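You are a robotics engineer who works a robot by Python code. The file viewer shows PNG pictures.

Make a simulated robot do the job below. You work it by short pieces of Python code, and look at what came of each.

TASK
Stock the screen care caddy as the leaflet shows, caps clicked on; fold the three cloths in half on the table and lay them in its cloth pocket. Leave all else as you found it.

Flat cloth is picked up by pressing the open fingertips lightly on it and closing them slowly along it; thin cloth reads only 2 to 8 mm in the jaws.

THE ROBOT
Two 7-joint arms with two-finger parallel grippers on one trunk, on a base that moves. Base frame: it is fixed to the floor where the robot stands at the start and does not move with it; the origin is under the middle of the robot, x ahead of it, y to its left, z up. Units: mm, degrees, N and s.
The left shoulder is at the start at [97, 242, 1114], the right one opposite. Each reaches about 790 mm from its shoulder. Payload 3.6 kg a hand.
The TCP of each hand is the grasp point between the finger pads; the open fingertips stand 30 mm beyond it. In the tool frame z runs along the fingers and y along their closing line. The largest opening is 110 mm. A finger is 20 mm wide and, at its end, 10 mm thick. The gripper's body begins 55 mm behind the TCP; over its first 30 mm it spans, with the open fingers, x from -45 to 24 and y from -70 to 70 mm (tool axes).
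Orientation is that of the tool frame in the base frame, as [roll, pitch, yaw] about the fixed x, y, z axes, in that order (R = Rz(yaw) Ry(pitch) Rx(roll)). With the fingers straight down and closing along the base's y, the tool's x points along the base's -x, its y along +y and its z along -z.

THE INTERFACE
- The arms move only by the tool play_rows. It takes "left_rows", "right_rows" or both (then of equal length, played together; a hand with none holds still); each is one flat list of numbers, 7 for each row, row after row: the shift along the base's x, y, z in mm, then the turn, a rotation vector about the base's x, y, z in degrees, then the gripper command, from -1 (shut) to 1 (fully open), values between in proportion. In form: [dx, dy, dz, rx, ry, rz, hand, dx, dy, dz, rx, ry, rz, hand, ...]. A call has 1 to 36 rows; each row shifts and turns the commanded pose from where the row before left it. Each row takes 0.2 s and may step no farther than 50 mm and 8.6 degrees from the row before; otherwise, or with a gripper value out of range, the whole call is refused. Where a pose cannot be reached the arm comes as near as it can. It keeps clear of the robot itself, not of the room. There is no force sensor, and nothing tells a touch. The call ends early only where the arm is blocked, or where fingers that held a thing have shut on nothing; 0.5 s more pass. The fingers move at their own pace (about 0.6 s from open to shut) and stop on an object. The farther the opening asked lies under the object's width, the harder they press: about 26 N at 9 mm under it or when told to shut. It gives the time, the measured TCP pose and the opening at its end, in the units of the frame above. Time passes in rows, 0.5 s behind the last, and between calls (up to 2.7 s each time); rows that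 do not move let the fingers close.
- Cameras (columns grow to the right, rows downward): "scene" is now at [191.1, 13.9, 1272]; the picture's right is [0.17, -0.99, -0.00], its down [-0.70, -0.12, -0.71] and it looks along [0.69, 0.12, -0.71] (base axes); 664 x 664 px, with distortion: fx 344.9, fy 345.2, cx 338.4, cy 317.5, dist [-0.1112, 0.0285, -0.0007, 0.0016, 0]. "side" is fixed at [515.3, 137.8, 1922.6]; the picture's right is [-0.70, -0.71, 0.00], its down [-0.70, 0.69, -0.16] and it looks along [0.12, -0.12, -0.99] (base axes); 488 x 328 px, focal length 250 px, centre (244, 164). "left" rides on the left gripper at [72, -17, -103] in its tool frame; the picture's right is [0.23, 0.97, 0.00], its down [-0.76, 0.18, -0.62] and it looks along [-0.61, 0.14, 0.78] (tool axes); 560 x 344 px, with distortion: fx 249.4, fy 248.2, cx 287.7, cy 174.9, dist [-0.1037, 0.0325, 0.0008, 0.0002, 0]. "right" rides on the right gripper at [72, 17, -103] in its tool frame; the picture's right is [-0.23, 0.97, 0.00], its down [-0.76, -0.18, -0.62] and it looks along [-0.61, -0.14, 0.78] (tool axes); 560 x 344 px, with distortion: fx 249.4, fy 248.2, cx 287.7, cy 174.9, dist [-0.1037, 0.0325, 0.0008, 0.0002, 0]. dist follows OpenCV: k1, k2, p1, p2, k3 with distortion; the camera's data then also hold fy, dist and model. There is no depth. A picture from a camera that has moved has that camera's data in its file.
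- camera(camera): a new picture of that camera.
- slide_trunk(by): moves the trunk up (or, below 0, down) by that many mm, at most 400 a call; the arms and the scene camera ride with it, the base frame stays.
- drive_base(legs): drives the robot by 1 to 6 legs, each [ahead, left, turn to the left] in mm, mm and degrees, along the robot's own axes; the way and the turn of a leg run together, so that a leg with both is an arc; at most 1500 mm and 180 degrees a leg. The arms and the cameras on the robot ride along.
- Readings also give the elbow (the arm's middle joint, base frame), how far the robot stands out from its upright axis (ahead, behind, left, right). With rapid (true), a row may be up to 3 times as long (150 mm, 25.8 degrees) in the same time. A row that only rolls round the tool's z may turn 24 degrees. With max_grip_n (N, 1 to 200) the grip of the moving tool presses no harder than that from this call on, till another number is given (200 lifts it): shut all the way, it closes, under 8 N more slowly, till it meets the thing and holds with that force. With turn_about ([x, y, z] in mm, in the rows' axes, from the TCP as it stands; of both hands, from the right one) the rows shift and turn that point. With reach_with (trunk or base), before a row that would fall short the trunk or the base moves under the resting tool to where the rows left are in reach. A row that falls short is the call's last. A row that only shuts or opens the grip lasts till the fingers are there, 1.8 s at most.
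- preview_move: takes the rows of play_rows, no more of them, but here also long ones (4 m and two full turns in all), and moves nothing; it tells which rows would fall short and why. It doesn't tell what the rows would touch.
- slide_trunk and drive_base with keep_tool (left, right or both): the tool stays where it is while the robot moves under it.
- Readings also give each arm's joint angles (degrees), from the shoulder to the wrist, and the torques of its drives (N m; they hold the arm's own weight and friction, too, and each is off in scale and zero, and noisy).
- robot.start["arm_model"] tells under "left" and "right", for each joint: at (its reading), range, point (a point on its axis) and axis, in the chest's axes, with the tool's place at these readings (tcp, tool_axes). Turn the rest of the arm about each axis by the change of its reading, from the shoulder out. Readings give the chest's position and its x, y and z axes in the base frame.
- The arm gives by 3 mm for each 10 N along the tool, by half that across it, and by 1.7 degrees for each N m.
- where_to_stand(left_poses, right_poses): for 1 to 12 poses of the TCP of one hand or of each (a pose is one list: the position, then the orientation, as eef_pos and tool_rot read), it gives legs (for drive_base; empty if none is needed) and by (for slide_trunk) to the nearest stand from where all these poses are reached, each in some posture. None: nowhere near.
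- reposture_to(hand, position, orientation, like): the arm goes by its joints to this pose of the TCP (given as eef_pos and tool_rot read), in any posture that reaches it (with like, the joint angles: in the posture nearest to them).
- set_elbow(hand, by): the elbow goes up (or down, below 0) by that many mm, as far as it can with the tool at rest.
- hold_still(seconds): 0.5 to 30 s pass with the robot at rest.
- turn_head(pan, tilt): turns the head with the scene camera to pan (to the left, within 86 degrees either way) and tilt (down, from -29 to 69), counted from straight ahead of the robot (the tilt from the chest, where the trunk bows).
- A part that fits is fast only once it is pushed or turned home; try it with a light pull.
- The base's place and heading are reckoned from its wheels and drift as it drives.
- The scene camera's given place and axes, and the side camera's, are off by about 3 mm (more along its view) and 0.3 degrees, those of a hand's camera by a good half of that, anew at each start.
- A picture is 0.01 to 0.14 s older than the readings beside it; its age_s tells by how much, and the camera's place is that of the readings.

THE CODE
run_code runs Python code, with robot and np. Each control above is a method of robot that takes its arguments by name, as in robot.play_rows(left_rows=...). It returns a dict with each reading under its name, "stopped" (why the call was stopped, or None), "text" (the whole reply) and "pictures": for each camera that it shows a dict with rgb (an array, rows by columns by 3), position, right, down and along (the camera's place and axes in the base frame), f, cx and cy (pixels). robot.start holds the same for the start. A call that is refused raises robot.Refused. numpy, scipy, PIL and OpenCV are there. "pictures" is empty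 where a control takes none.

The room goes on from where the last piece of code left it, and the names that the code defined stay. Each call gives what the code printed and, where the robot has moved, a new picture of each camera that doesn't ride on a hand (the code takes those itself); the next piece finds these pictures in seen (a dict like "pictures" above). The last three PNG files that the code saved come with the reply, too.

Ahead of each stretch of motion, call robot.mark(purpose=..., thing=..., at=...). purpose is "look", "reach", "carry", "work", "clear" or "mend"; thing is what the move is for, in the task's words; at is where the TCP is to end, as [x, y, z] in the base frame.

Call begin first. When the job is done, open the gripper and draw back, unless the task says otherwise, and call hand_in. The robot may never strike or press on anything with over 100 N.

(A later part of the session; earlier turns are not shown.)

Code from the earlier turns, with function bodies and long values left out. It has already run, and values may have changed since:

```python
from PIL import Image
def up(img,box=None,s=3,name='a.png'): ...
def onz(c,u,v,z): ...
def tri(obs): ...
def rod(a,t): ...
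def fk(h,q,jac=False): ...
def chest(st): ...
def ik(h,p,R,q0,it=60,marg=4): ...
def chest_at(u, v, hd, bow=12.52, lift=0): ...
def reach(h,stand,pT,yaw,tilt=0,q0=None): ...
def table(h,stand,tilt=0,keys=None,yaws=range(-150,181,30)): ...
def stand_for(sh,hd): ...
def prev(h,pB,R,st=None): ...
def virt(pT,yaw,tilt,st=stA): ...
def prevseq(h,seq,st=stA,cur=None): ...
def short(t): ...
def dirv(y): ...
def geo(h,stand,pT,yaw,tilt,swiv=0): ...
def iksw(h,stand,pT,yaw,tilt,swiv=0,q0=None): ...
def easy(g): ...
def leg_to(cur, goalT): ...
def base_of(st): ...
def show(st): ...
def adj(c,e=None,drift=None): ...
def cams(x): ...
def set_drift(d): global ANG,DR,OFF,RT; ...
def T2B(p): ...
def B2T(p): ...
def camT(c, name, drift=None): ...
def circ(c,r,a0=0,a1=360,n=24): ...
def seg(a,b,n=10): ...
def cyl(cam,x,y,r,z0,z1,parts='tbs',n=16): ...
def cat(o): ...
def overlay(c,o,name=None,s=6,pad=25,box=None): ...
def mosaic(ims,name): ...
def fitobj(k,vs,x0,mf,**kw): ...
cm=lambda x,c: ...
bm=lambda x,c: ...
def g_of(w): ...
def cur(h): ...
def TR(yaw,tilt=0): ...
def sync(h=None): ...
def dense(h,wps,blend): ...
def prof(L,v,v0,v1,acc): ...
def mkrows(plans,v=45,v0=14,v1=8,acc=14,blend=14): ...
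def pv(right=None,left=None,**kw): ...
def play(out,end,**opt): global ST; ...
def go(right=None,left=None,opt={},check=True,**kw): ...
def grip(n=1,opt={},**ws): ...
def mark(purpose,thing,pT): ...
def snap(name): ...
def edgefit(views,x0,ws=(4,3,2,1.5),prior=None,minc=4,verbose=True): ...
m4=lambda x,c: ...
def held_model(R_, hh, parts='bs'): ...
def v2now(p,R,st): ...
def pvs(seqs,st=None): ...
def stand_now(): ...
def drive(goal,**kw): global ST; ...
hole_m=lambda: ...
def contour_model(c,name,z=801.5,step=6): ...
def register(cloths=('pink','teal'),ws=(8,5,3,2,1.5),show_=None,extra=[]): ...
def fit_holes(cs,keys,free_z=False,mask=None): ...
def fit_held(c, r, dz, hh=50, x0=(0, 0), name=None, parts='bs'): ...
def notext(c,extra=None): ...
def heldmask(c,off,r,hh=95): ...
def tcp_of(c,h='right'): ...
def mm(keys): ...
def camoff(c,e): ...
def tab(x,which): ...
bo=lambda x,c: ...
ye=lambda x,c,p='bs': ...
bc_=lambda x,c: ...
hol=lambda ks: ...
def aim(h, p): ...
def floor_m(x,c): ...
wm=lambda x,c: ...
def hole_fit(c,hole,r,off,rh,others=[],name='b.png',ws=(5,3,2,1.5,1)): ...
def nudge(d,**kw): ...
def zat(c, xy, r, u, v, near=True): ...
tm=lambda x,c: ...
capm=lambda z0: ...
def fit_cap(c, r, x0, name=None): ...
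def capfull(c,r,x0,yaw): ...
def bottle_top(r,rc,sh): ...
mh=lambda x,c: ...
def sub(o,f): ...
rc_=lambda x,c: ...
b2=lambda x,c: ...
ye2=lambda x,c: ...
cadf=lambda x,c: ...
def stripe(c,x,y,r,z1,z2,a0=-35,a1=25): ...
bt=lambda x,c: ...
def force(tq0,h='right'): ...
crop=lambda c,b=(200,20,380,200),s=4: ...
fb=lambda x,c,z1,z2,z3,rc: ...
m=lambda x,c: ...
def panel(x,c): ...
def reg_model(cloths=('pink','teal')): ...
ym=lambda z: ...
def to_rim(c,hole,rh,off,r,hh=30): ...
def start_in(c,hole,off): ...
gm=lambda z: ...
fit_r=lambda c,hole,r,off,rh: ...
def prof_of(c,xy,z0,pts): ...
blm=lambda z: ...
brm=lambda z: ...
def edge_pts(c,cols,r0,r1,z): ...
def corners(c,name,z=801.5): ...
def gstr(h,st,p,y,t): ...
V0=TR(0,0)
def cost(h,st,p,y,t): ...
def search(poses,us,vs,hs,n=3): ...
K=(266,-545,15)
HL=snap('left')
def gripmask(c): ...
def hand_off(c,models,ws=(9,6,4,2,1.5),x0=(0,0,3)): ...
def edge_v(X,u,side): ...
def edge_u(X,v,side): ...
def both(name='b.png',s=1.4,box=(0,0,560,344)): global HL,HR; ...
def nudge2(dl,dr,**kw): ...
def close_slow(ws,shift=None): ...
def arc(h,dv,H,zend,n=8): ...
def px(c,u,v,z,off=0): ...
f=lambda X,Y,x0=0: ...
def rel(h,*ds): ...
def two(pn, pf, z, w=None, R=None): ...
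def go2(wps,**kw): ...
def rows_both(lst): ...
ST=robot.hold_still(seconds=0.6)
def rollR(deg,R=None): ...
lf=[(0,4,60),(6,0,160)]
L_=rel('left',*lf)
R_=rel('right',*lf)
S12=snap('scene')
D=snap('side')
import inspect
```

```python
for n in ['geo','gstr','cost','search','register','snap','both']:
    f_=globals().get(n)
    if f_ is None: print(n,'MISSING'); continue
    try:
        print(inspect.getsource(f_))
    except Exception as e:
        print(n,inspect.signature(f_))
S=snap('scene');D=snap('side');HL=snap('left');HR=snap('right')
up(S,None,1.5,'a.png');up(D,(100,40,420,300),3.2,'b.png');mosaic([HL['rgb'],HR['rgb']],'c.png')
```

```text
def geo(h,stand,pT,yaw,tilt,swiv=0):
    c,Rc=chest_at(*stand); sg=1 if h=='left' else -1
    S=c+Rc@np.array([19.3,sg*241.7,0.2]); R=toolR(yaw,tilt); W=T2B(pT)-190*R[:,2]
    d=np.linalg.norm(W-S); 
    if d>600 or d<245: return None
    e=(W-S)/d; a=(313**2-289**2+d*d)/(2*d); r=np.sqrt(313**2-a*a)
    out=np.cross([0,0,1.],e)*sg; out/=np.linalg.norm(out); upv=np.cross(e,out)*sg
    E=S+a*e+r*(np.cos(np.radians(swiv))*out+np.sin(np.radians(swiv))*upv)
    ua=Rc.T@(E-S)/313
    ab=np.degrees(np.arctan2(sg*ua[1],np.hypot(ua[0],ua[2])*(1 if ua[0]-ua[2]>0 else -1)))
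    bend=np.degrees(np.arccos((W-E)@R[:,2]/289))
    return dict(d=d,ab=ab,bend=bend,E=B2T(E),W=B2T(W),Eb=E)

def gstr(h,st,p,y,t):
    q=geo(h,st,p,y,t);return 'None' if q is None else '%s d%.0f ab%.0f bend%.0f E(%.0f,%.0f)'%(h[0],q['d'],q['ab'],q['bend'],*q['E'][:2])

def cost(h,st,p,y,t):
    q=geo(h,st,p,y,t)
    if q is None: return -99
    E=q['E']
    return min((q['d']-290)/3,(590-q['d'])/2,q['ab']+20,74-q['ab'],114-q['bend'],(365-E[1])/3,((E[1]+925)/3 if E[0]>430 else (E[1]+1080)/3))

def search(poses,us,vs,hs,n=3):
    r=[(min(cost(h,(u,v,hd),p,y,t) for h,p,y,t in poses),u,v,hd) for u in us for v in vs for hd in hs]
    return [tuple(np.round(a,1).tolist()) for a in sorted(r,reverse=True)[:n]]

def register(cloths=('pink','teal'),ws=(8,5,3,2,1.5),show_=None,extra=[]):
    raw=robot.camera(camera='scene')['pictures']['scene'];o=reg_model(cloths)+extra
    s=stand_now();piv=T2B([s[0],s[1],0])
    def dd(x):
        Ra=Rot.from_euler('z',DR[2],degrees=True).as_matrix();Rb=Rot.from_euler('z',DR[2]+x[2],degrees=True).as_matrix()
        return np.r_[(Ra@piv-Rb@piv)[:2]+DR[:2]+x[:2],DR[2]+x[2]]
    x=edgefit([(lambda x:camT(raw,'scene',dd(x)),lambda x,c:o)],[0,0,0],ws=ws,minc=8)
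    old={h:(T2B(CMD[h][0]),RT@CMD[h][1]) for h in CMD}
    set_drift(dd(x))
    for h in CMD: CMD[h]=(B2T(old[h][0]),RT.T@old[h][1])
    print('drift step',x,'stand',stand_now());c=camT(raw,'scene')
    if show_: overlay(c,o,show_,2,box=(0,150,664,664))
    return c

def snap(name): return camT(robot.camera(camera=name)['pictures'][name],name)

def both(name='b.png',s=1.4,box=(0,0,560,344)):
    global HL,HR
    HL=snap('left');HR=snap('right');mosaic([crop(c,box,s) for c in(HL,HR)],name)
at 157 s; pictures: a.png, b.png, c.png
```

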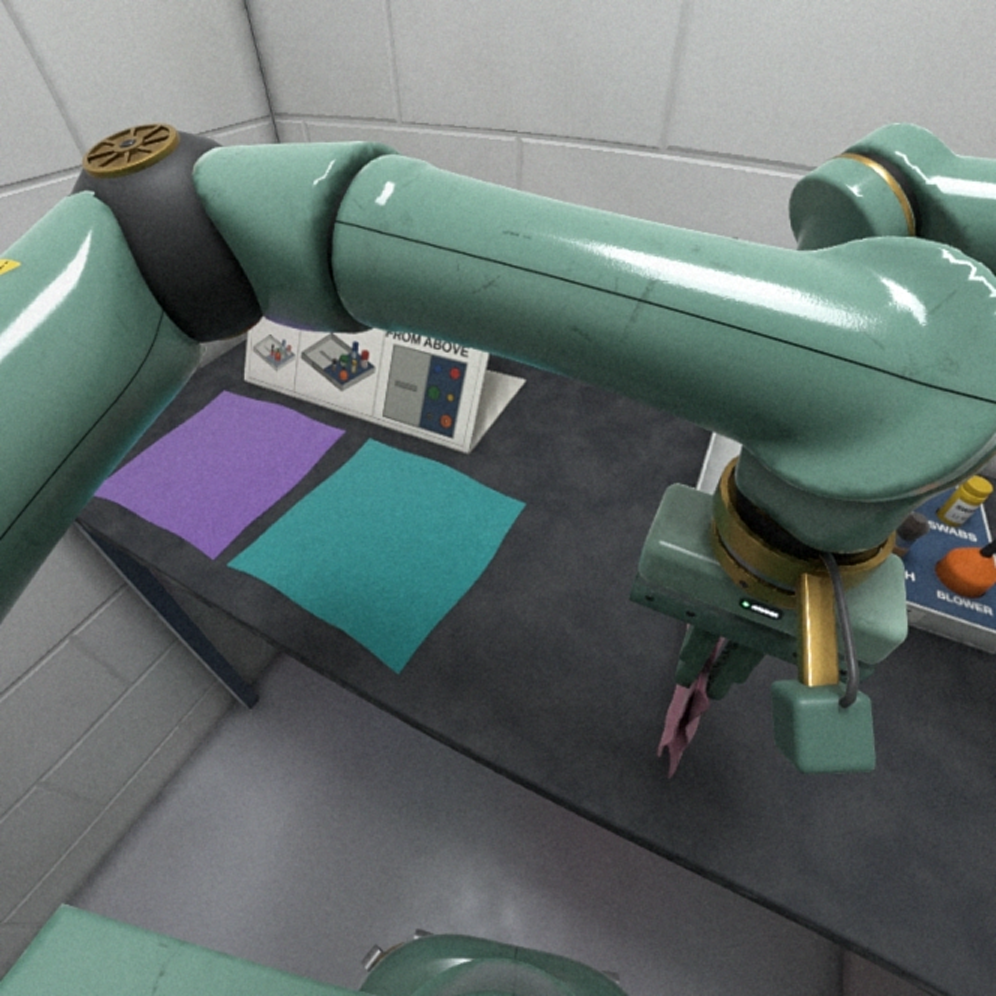

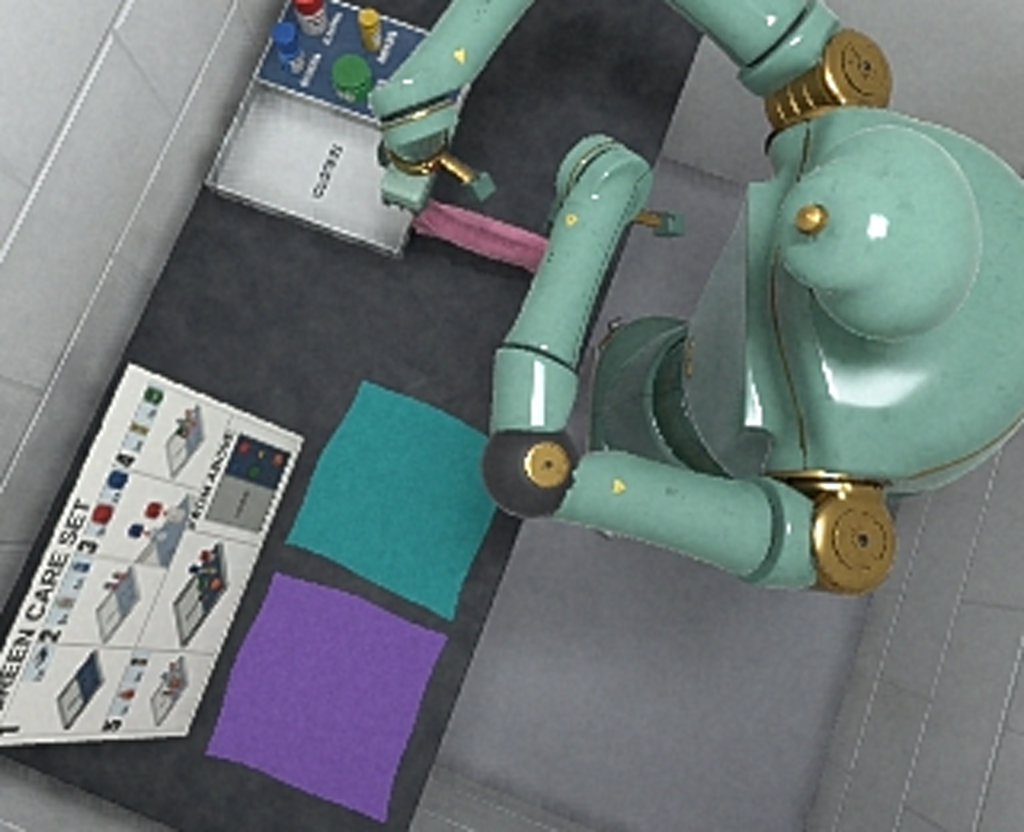

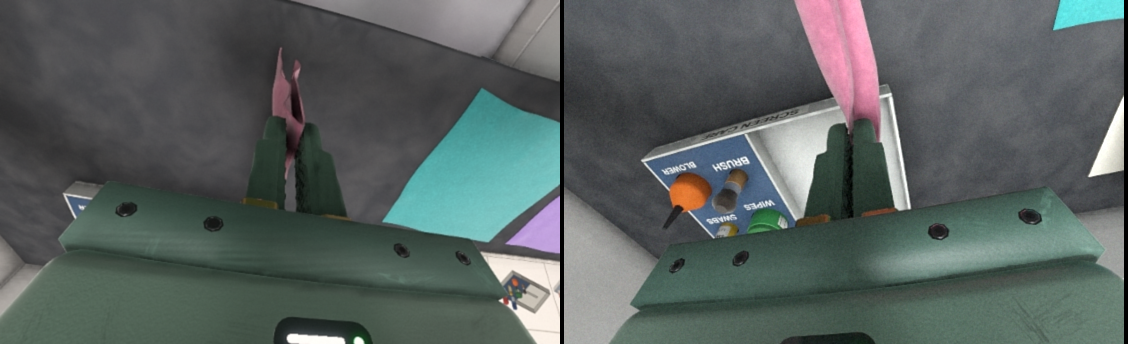

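```python
mosaic([crop(HL,(240,30,340,150),7),crop(S,(410,410,510,530),7)],'a.png')
up(D,(200,70,300,140),9,'b.png')
Rn,Rf=TR(0,12),TR(0,27)
def tipP(u,v,z,R): return np.array([u,v,z])-30*R[:,2]
for uf in(992,998,1004):
  print(uf,pvs({'left':[(tipP(uf-201,-565,960,Rn),Rn),(tipP(uf-201,-565,915,Rn),Rn),(tipP(uf-201,-458,815,Rn),Rn),(tipP(uf-201,-450,900,Rn),Rn)],'right':[(tipP(uf,-565,960,Rf),Rf),(tipP(uf,-565,915,Rf),Rf),(tipP(uf,-458,815,Rf),Rf),(tipP(uf,-450,900,Rf),Rf)]},K))
```

```text
992 ok
998 ok
1004 ok
at 157 s; pictures: scene, side, a.png, b.png
```

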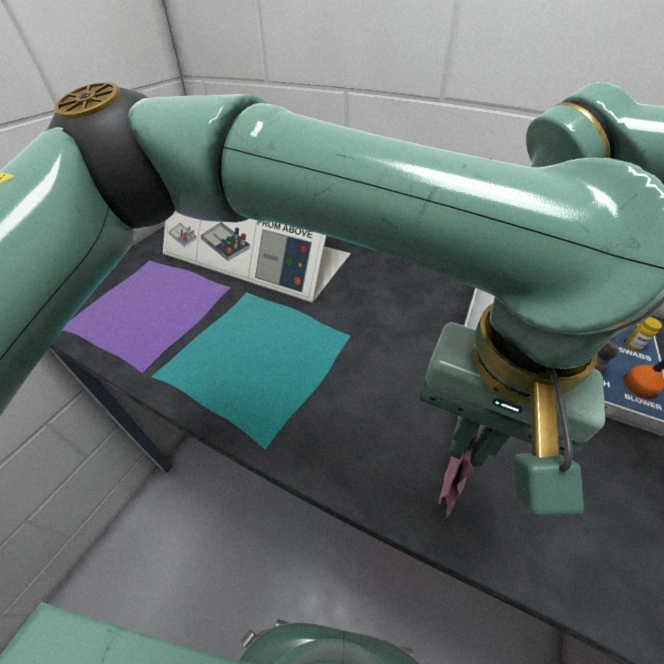

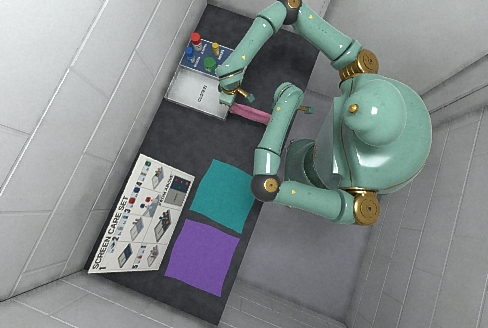

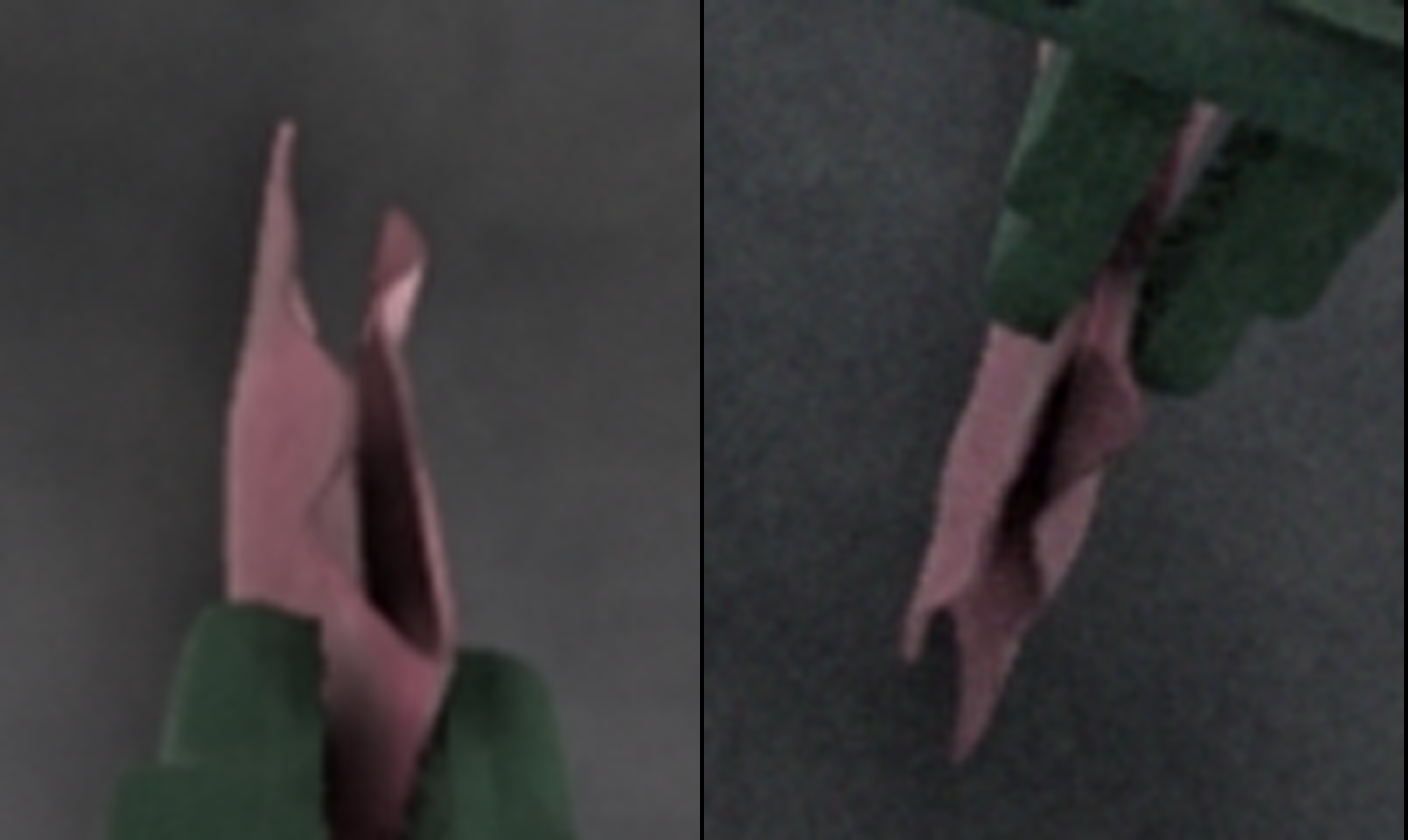

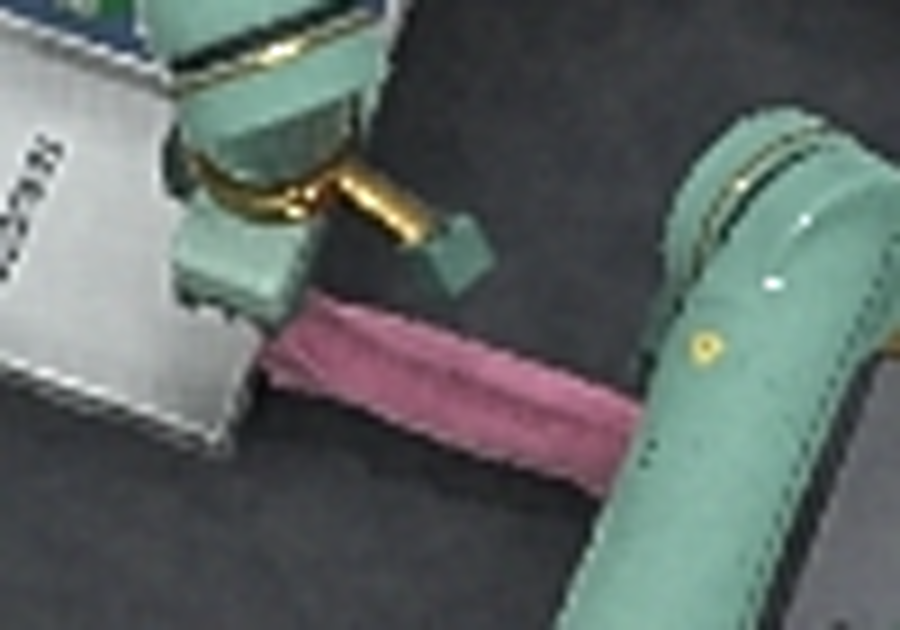

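```python
mark('carry','pink cloth',(822,-545,991))
drive(K)
show(ST)
S=snap('scene');both('b.png')
overlay(S,reg_model(('teal',)),'a.png',1.6,box=(0,0,664,664));
```

```text
leg [ 79.96 -96.37  -2.09] stopped None stand [ 265.76 -545.54   14.91] R [ 821.74 -546.38  991.3 ] L [ 620.95 -537.62  993.9 ]
t 158.4 stopped None
left T [ 620.95 -537.62  993.9 ] yaw -2.1 tilt -0.1 roll -0.2 w 8.1 q [ 117.   -2.  -89.  104.  137. -105.  122.] elb [ 598.89 -248.32 1194.1 ]
right T [ 821.74 -546.38  991.3 ] yaw -2.3 tilt -0.1 roll -0.1 w 2.9 q [ 123.   30. -107.   93. -103.  100. -135.] elb [ 715.7  -814.58 1206.1 ]
base [ 265.   -544.38] 14.9 chest [ 341.14 -525.46 1118.2 ] bow 12.5
at 159 s; pictures: scene, side, b.png, a.png
```

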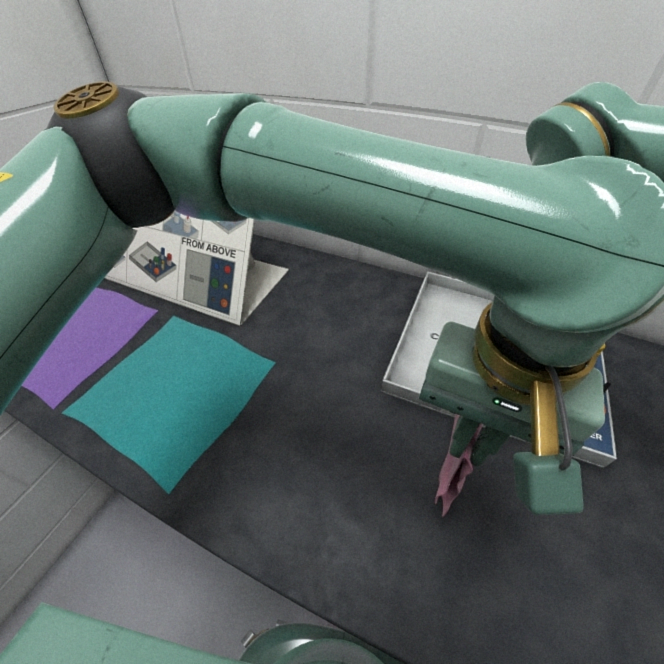

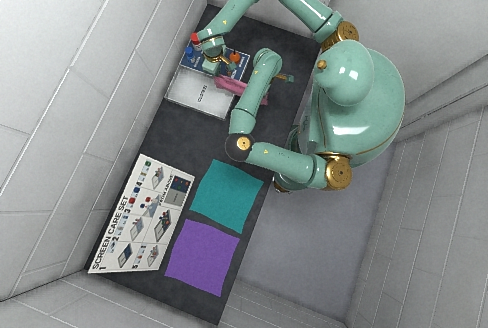

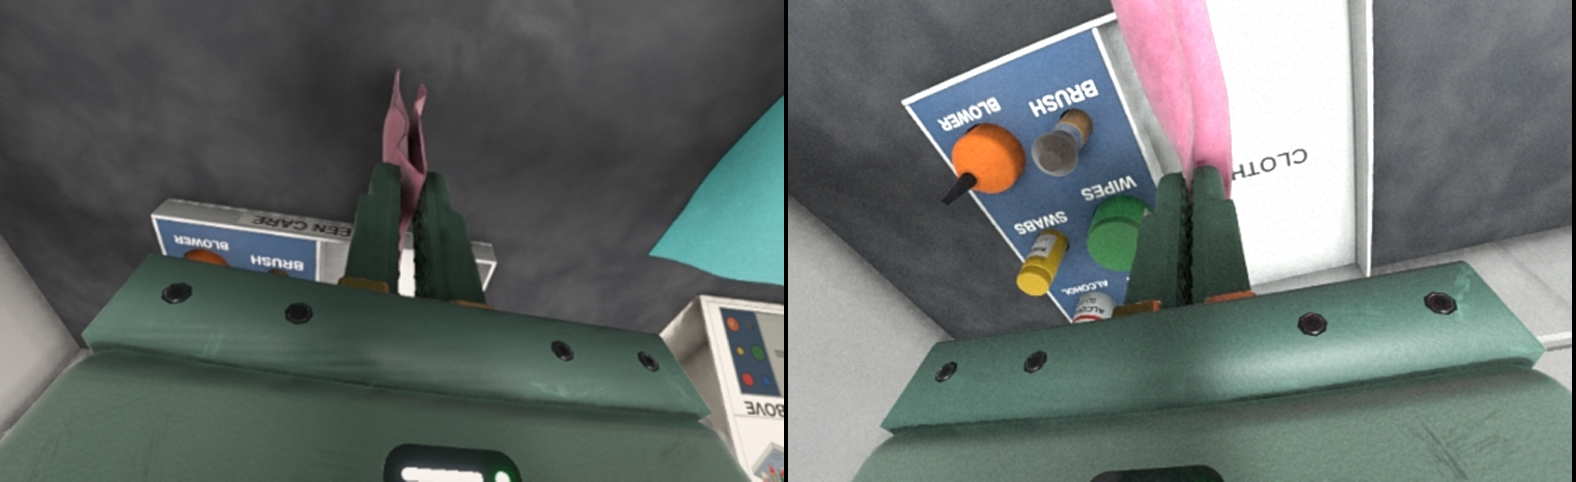

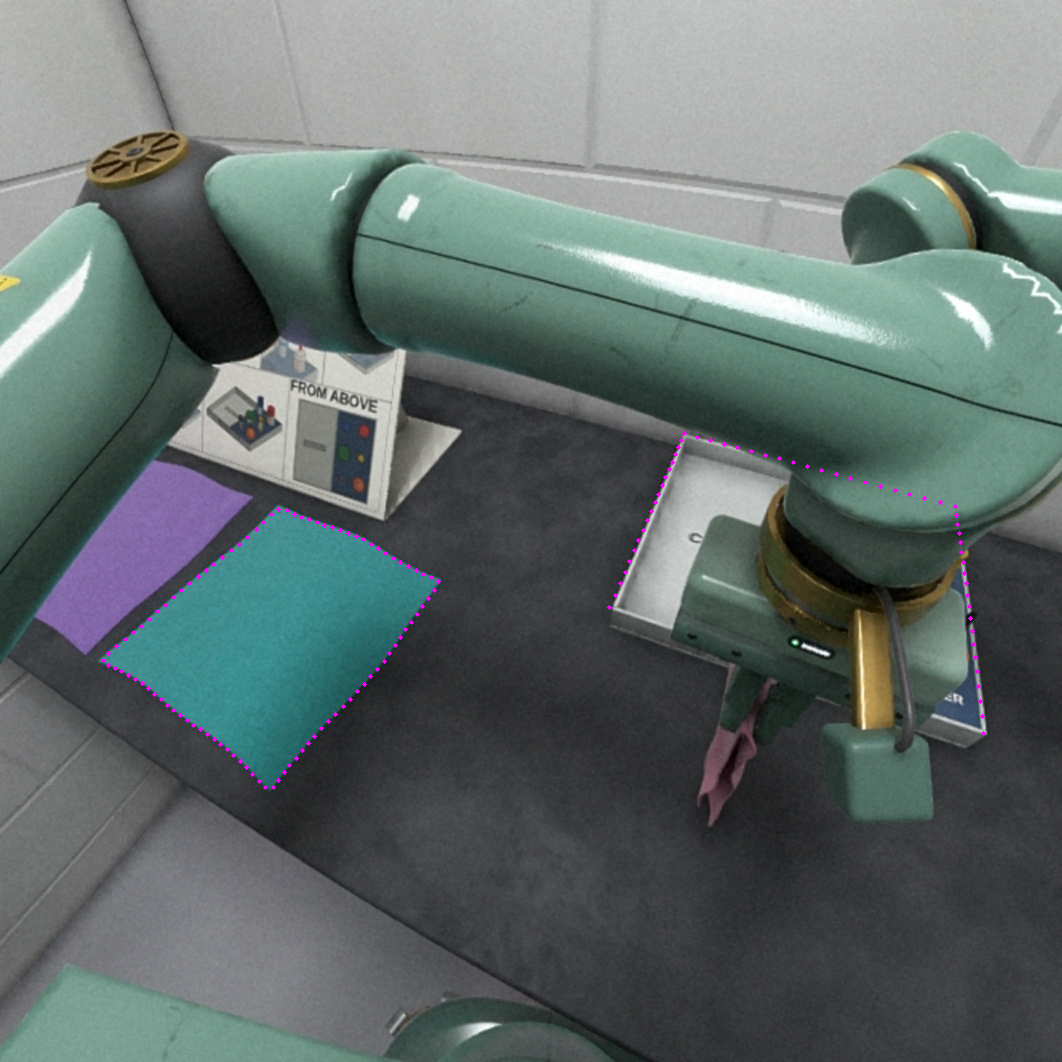

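```python
S=register(cloths=('teal',))
both('b.png')
mosaic([crop(HL,(240,30,340,150),7),crop(S,(410,410,510,530),7)],'a.png')
print(cur('left')[0],cur('right')[0])
def reg_edges():
    return reg_model(())
x,im=hand_off(HR,reg_model(()));print(x);Image.fromarray(im).save('c.png')
```

```text
n 143 inl 103 med 0.44
drift step [ 1.68 -1.23  0.25] stand [ 266.79 -547.35   15.16]
[ 621.94 -537.89  993.9 ] [ 822.77 -545.77  991.3 ]
  n 18 inl 15 med 0.31
[-51.61  -0.82   3.09]
at 159 s; pictures: b.png, a.png, c.png
```

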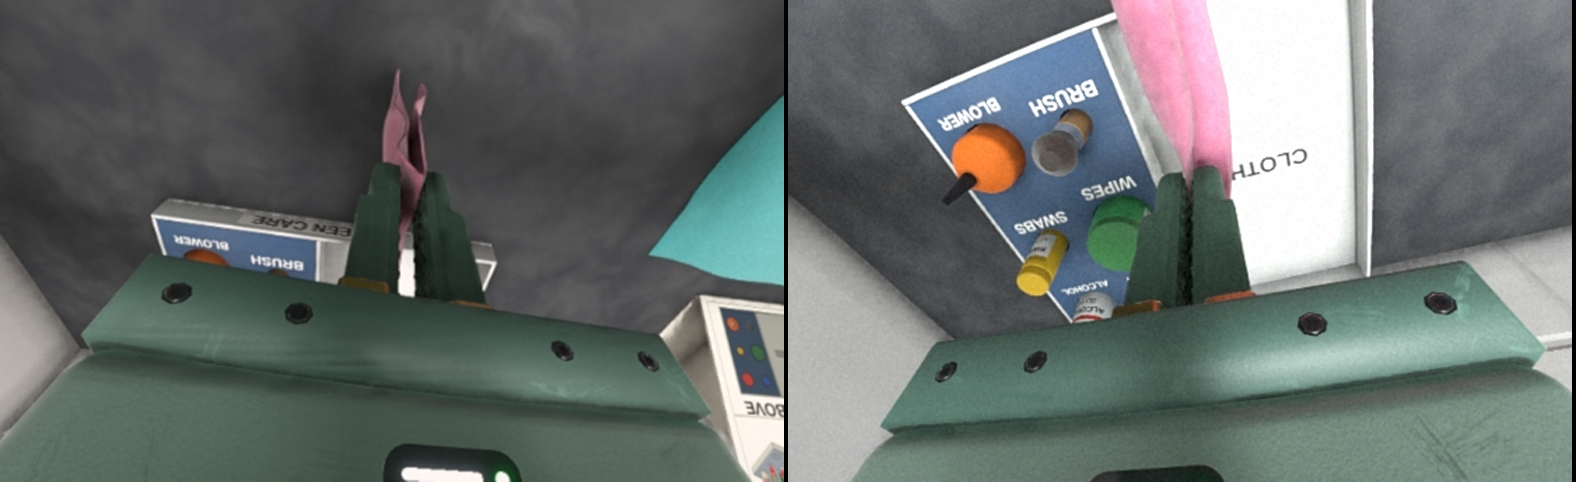

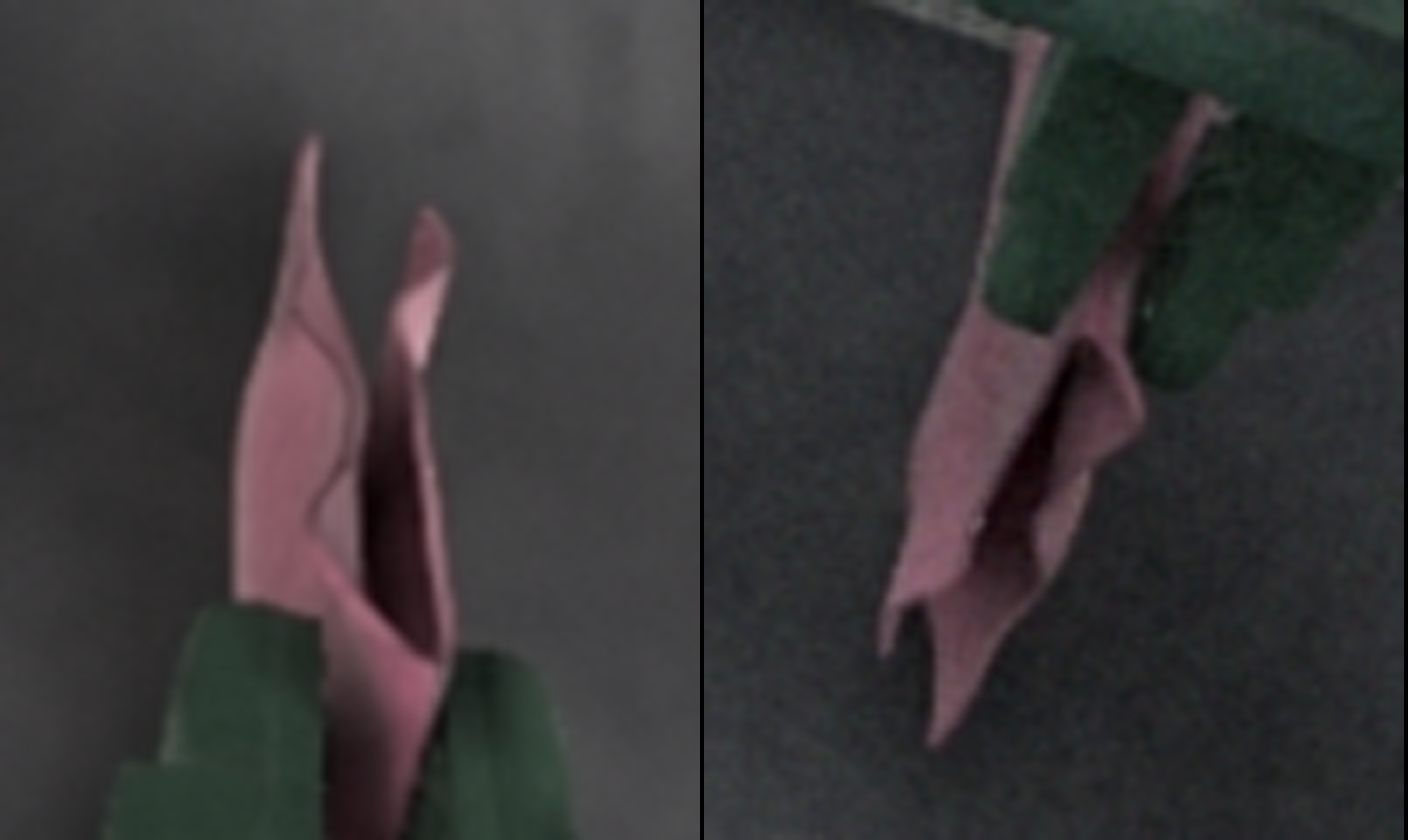

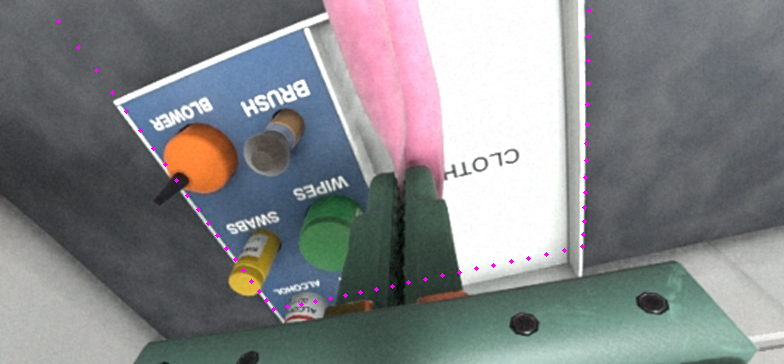

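```python
print(tri([(HL,240+315/7-.5,30+133/7-.5),(S,410+(935-704)/7-.5,410+748/7-.5)]))
print(tri([(HL,240+428/7-.5,30+208/7-.5),(S,410+(885-704)/7-.5,410+660/7-.5)]))
for px in[(905,102),(1367,277),(1095,28)]:
    print(onz(HR,(px[0]-788)/1.4-.5,px[1]/1.4-.5,833))
for px in[(152,216),(495,262),(318,240)]:
    print(onz(HL,(px[0])/1.4-.5,px[1]/1.4-.5,833))
```

```text
(array([ 595.62, -546.86,  838.55]), [3.0, 3.0])
(array([ 595.51, -532.03,  868.9 ]), [3.1, 3.1])
[ 759.35 -755.7   833.  ]
[1042.88 -413.35  833.  ]
[ 757.86 -594.86  833.  ]
[ 765.66 -752.14  833.  ]
[ 757.32 -415.99  833.  ]
[ 763.8 -592.6  833. ]
at 159 s; pictures: none, as the robot has not moved
```

```python
Rn,Rf=TR(0,12),TR(0,27)
def tw(un,uf,v,z,w=None,Rn_=None,Rf_=None,dvn=0):
    # fingertip places of near/far hands, z = tip height (hand frame of the right hand)
    a=Rn if Rn_ is None else Rn_;b=Rf if Rf_ is None else Rf_
    g=None if w is None else g_of(w)
    return ((tipP(un,v+dvn,z+2,a),a,g),(tipP(uf,v,z,b),b,g))
mark('carry','pink cloth',tipP(1000,-564,940,Rf))
go2([tw(690,891,-548,982,None,TR(0,5),TR(0,11)),tw(785,986,-558,978),tw(799,1000,-564,940)],v=36,v0=12,v1=8,acc=12,blend=20)
both('b.png');S=snap('scene');up(S,(330,180,664,480),3.5,'a.png');show(ST)
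```

```text
right 9 rows; at [ 987.45 -564.23  965.7 ] err [ 1.07 -0.23 -1.03] rot err [0.09 0.2  0.07] w 2.9 q [ 117.   27. -111.   74. -120.   80. -137.] elb [ 728. -793. 1178.]
left 9 rows; at [ 793.21 -563.36  970.8 ] err [ 0.45  0.64 -0.54] rot err [ 0.1  -0.2  -0.15] w 8.2 q [ 109.  -14.  -89.   67.  118. -105.   99.] elb [ 609. -312. 1146.]
t 161.3 stopped None
left T [ 793.21 -563.36  970.8 ] yaw -0.2 tilt 12.2 roll 0.1 w 8.2 q [ 109.  -14.  -89.   67.  118. -105.   99.] elb [ 608.52 -312.44 1146.  ]
right T [ 987.45 -564.23  965.7 ] yaw 0.1 tilt 26.8 roll 0.1 w 2.9 q [ 117.   27. -111.   74. -120.   80. -137.] elb [ 728.32 -792.56 1178.  ]
base [ 265.75 -546.08] 15.1 chest [ 342.41 -526.97 1118.3 ] bow 12.5
at 162 s; pictures: scene, side, b.png, a.png
```

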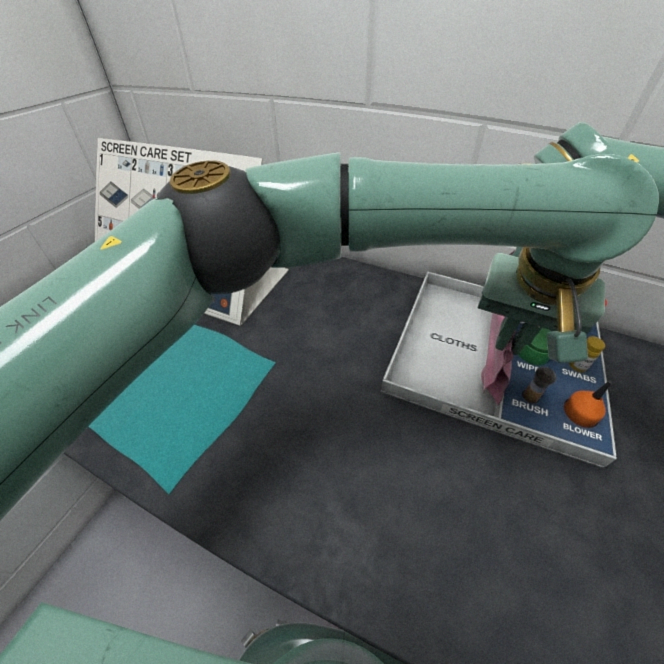

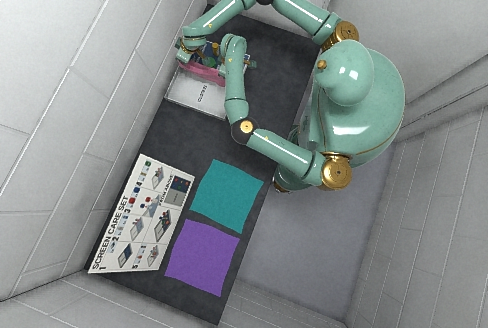

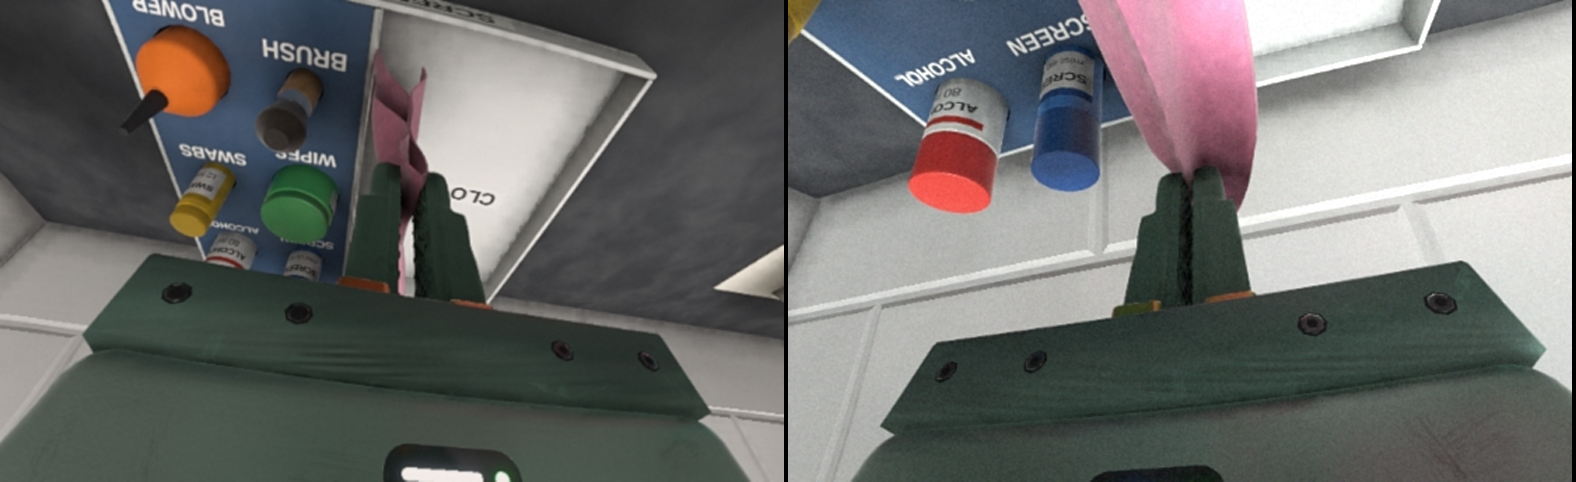

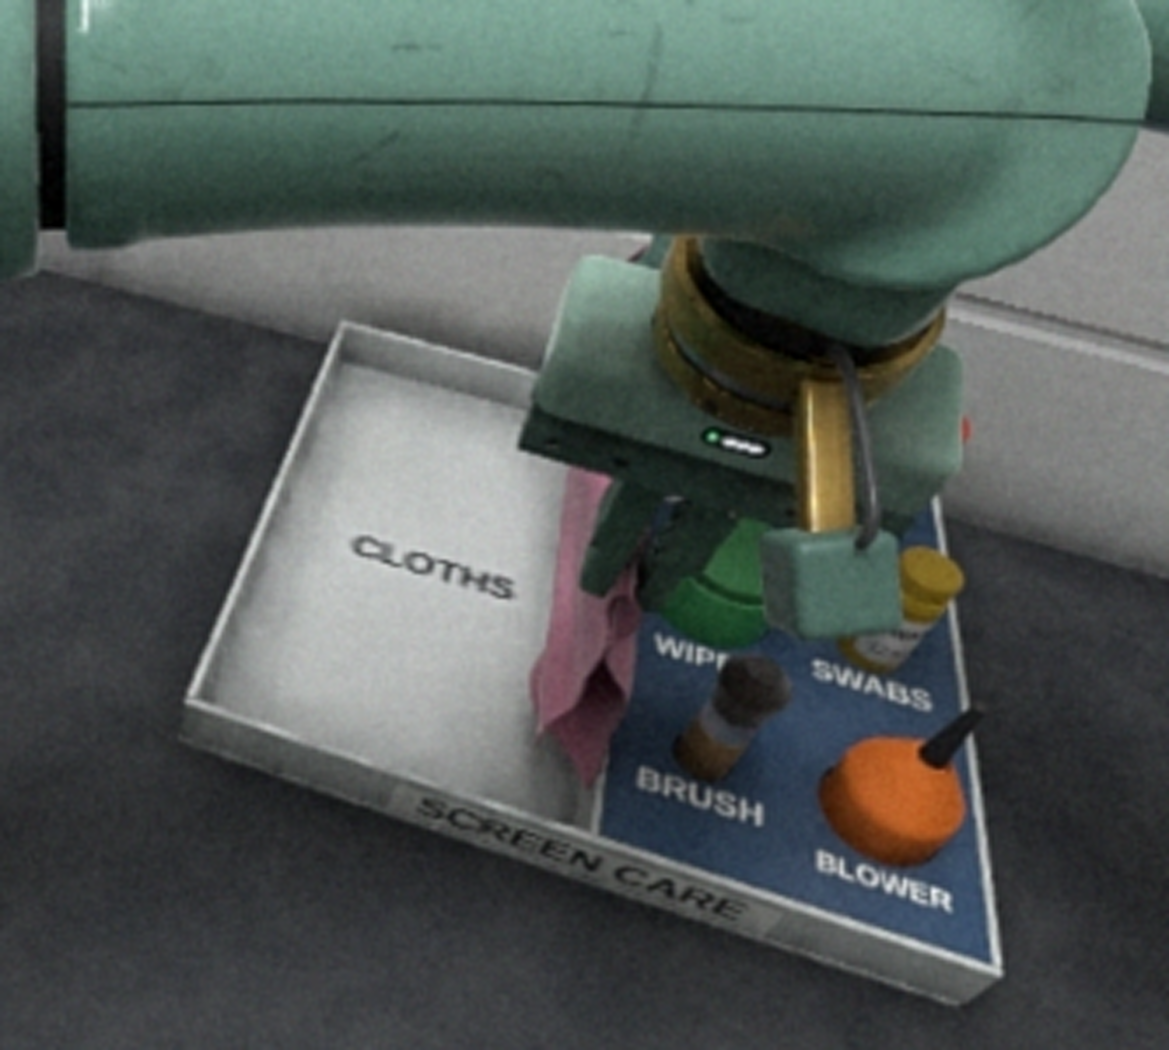

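```python
print('long corner',tri([(HL,378/1.4-.5,53/1.4-.5),(S,330+588/3.5-.5,180+787/3.5-.5)]))
print('short corner',tri([(HL,423/1.4-.5,67/1.4-.5),(S,330+538/3.5-.5,180+742/3.5-.5)]))
for px in[(656,75),(381,10),(375,60),(362,130),(350,230)]:
    print(onz(HL,(px[0])/1.4-.5,px[1]/1.4-.5,833))
for px in[(1422,47),(1260,88)]:
    print(onz(HR,(px[0]-788)/1.4-.5,px[1]/1.4-.5,833))
mosaic([crop(HL,(230,0,350,130),7),crop(S,(450,310,550,440),7)],'a.png')
D=snap('side');up(D,(150,20,270,130),8,'c.png')
```

```text
long corner (array([ 793.86, -589.49,  814.91]), [3.2, 3.2])
short corner (array([ 783.21, -560.29,  847.06]), [2.2, 2.2])
[ 755.59 -412.65  833.  ]
[ 764.19 -588.66  833.  ]
[ 793.19 -587.3   833.  ]
[ 845.39 -588.34  833.  ]
[ 957.72 -585.19  833.  ]
[1046.14 -407.17  833.  ]
[1052.29 -515.56  833.  ]
at 162 s; pictures: a.png, c.png
```

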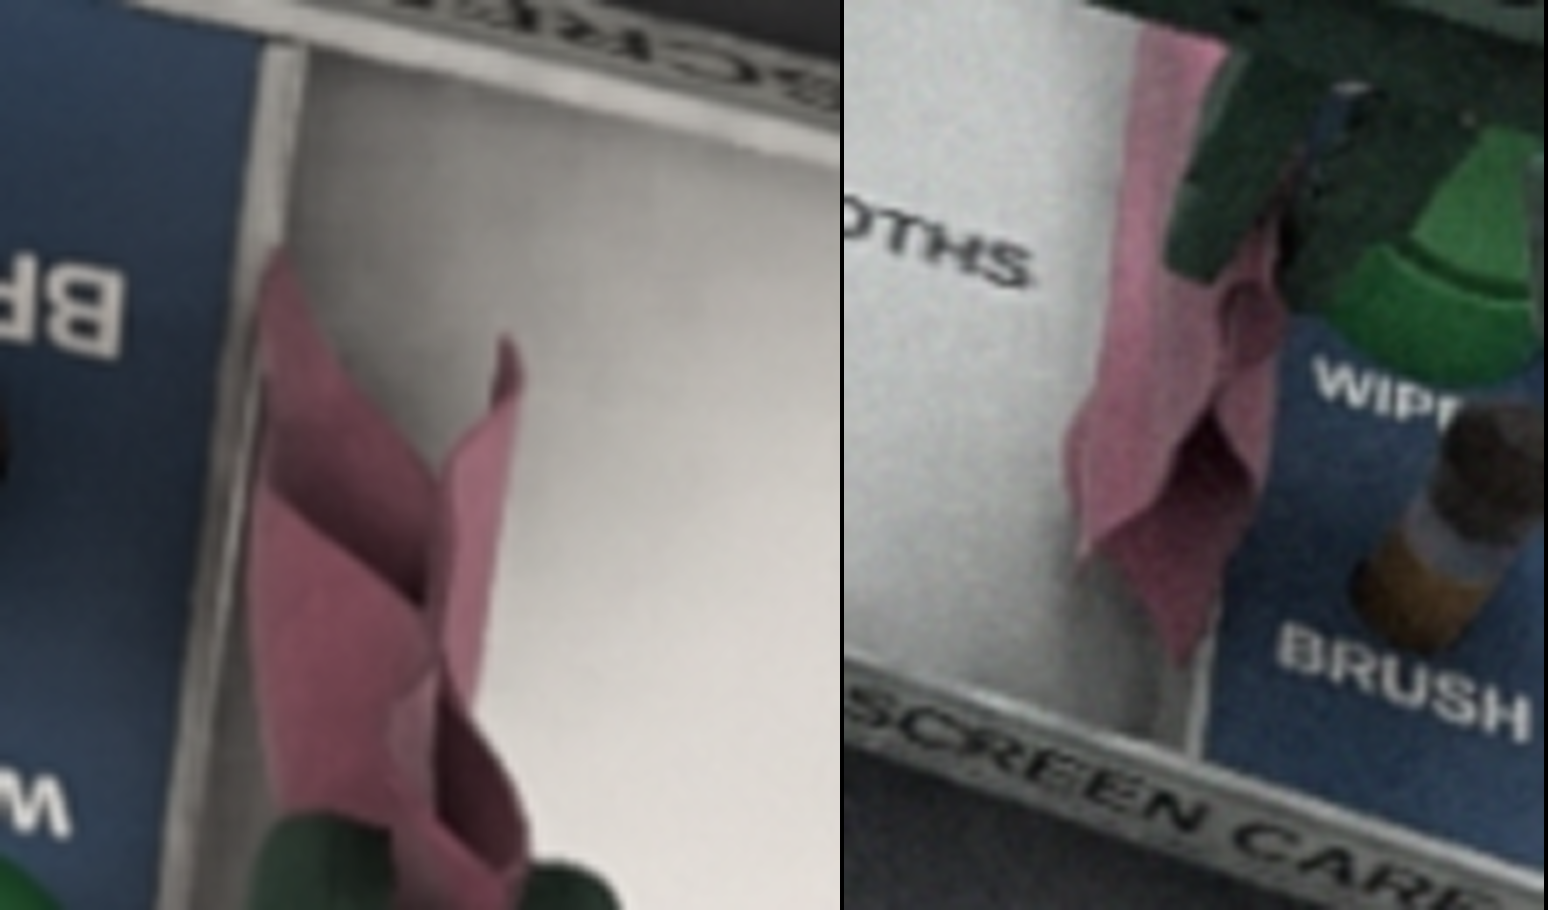

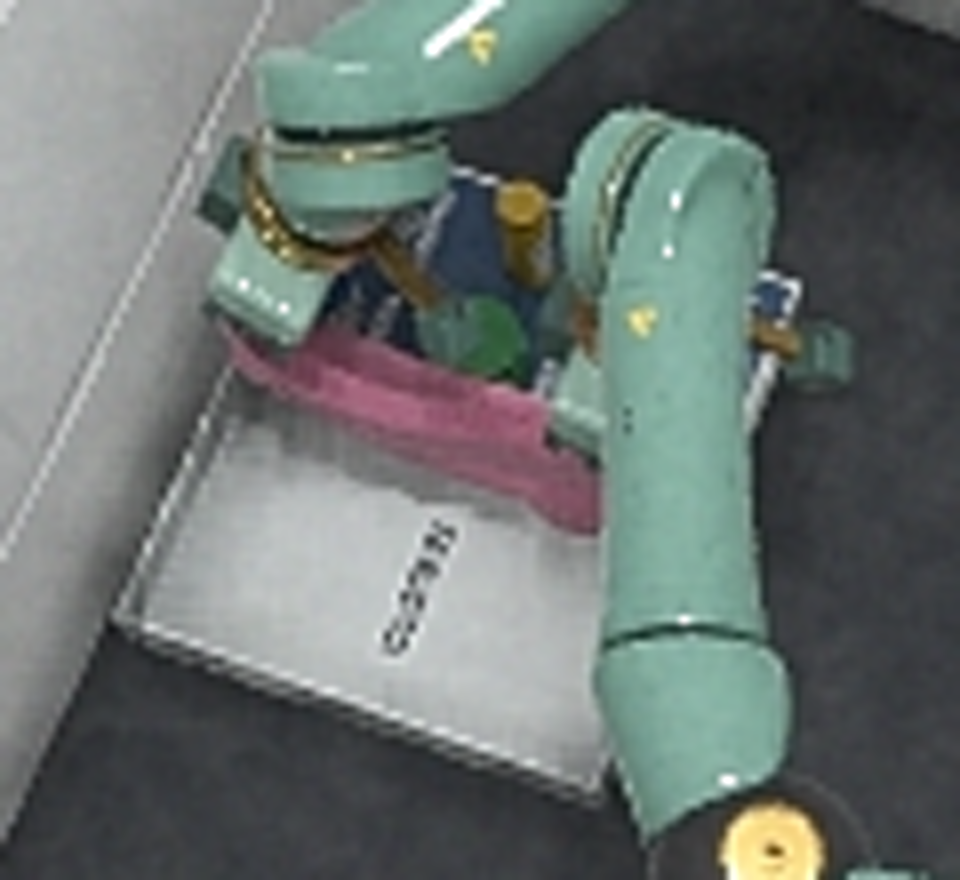

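```python
FL_=807.
mark('carry','pink cloth',tipP(995,-452,FL_+8,Rf))
go2([tw(796,997,-551,FL_+128),tw(794,995,-545,FL_+110),tw(794,995,-526,FL_+86),tw(794,995,-495,FL_+48),tw(794,995,-469,FL_+20),tw(794,995,-452,FL_+8)],v=22,v0=10,v1=7,acc=8,blend=10)
both('b.png');S=snap('scene');up(S,(330,180,664,480),3.5,'a.png');D=snap('side');up(D,(150,20,270,130),8,'c.png')
```

```text
right 10 rows; at [ 981.02 -452.88  841.2 ] err [-0.36 -0.88 -0.53] rot err [0.18 0.2  0.12] w 2.9 q [ 100.    5. -111.   50. -123.   71. -130.] elb [ 725. -673. 1092.]
left 10 rows; at [ 787.9  -451.94  846.4 ] err [0.14 0.06 0.06] rot err [-0.   -0.3  -0.17] w 8.3 q [ 95.   5. -96.  84. 100. -93.  94.] elb [ 597. -208. 1071.]
at 164 s; pictures: scene, side, b.png, a.png, c.png
```

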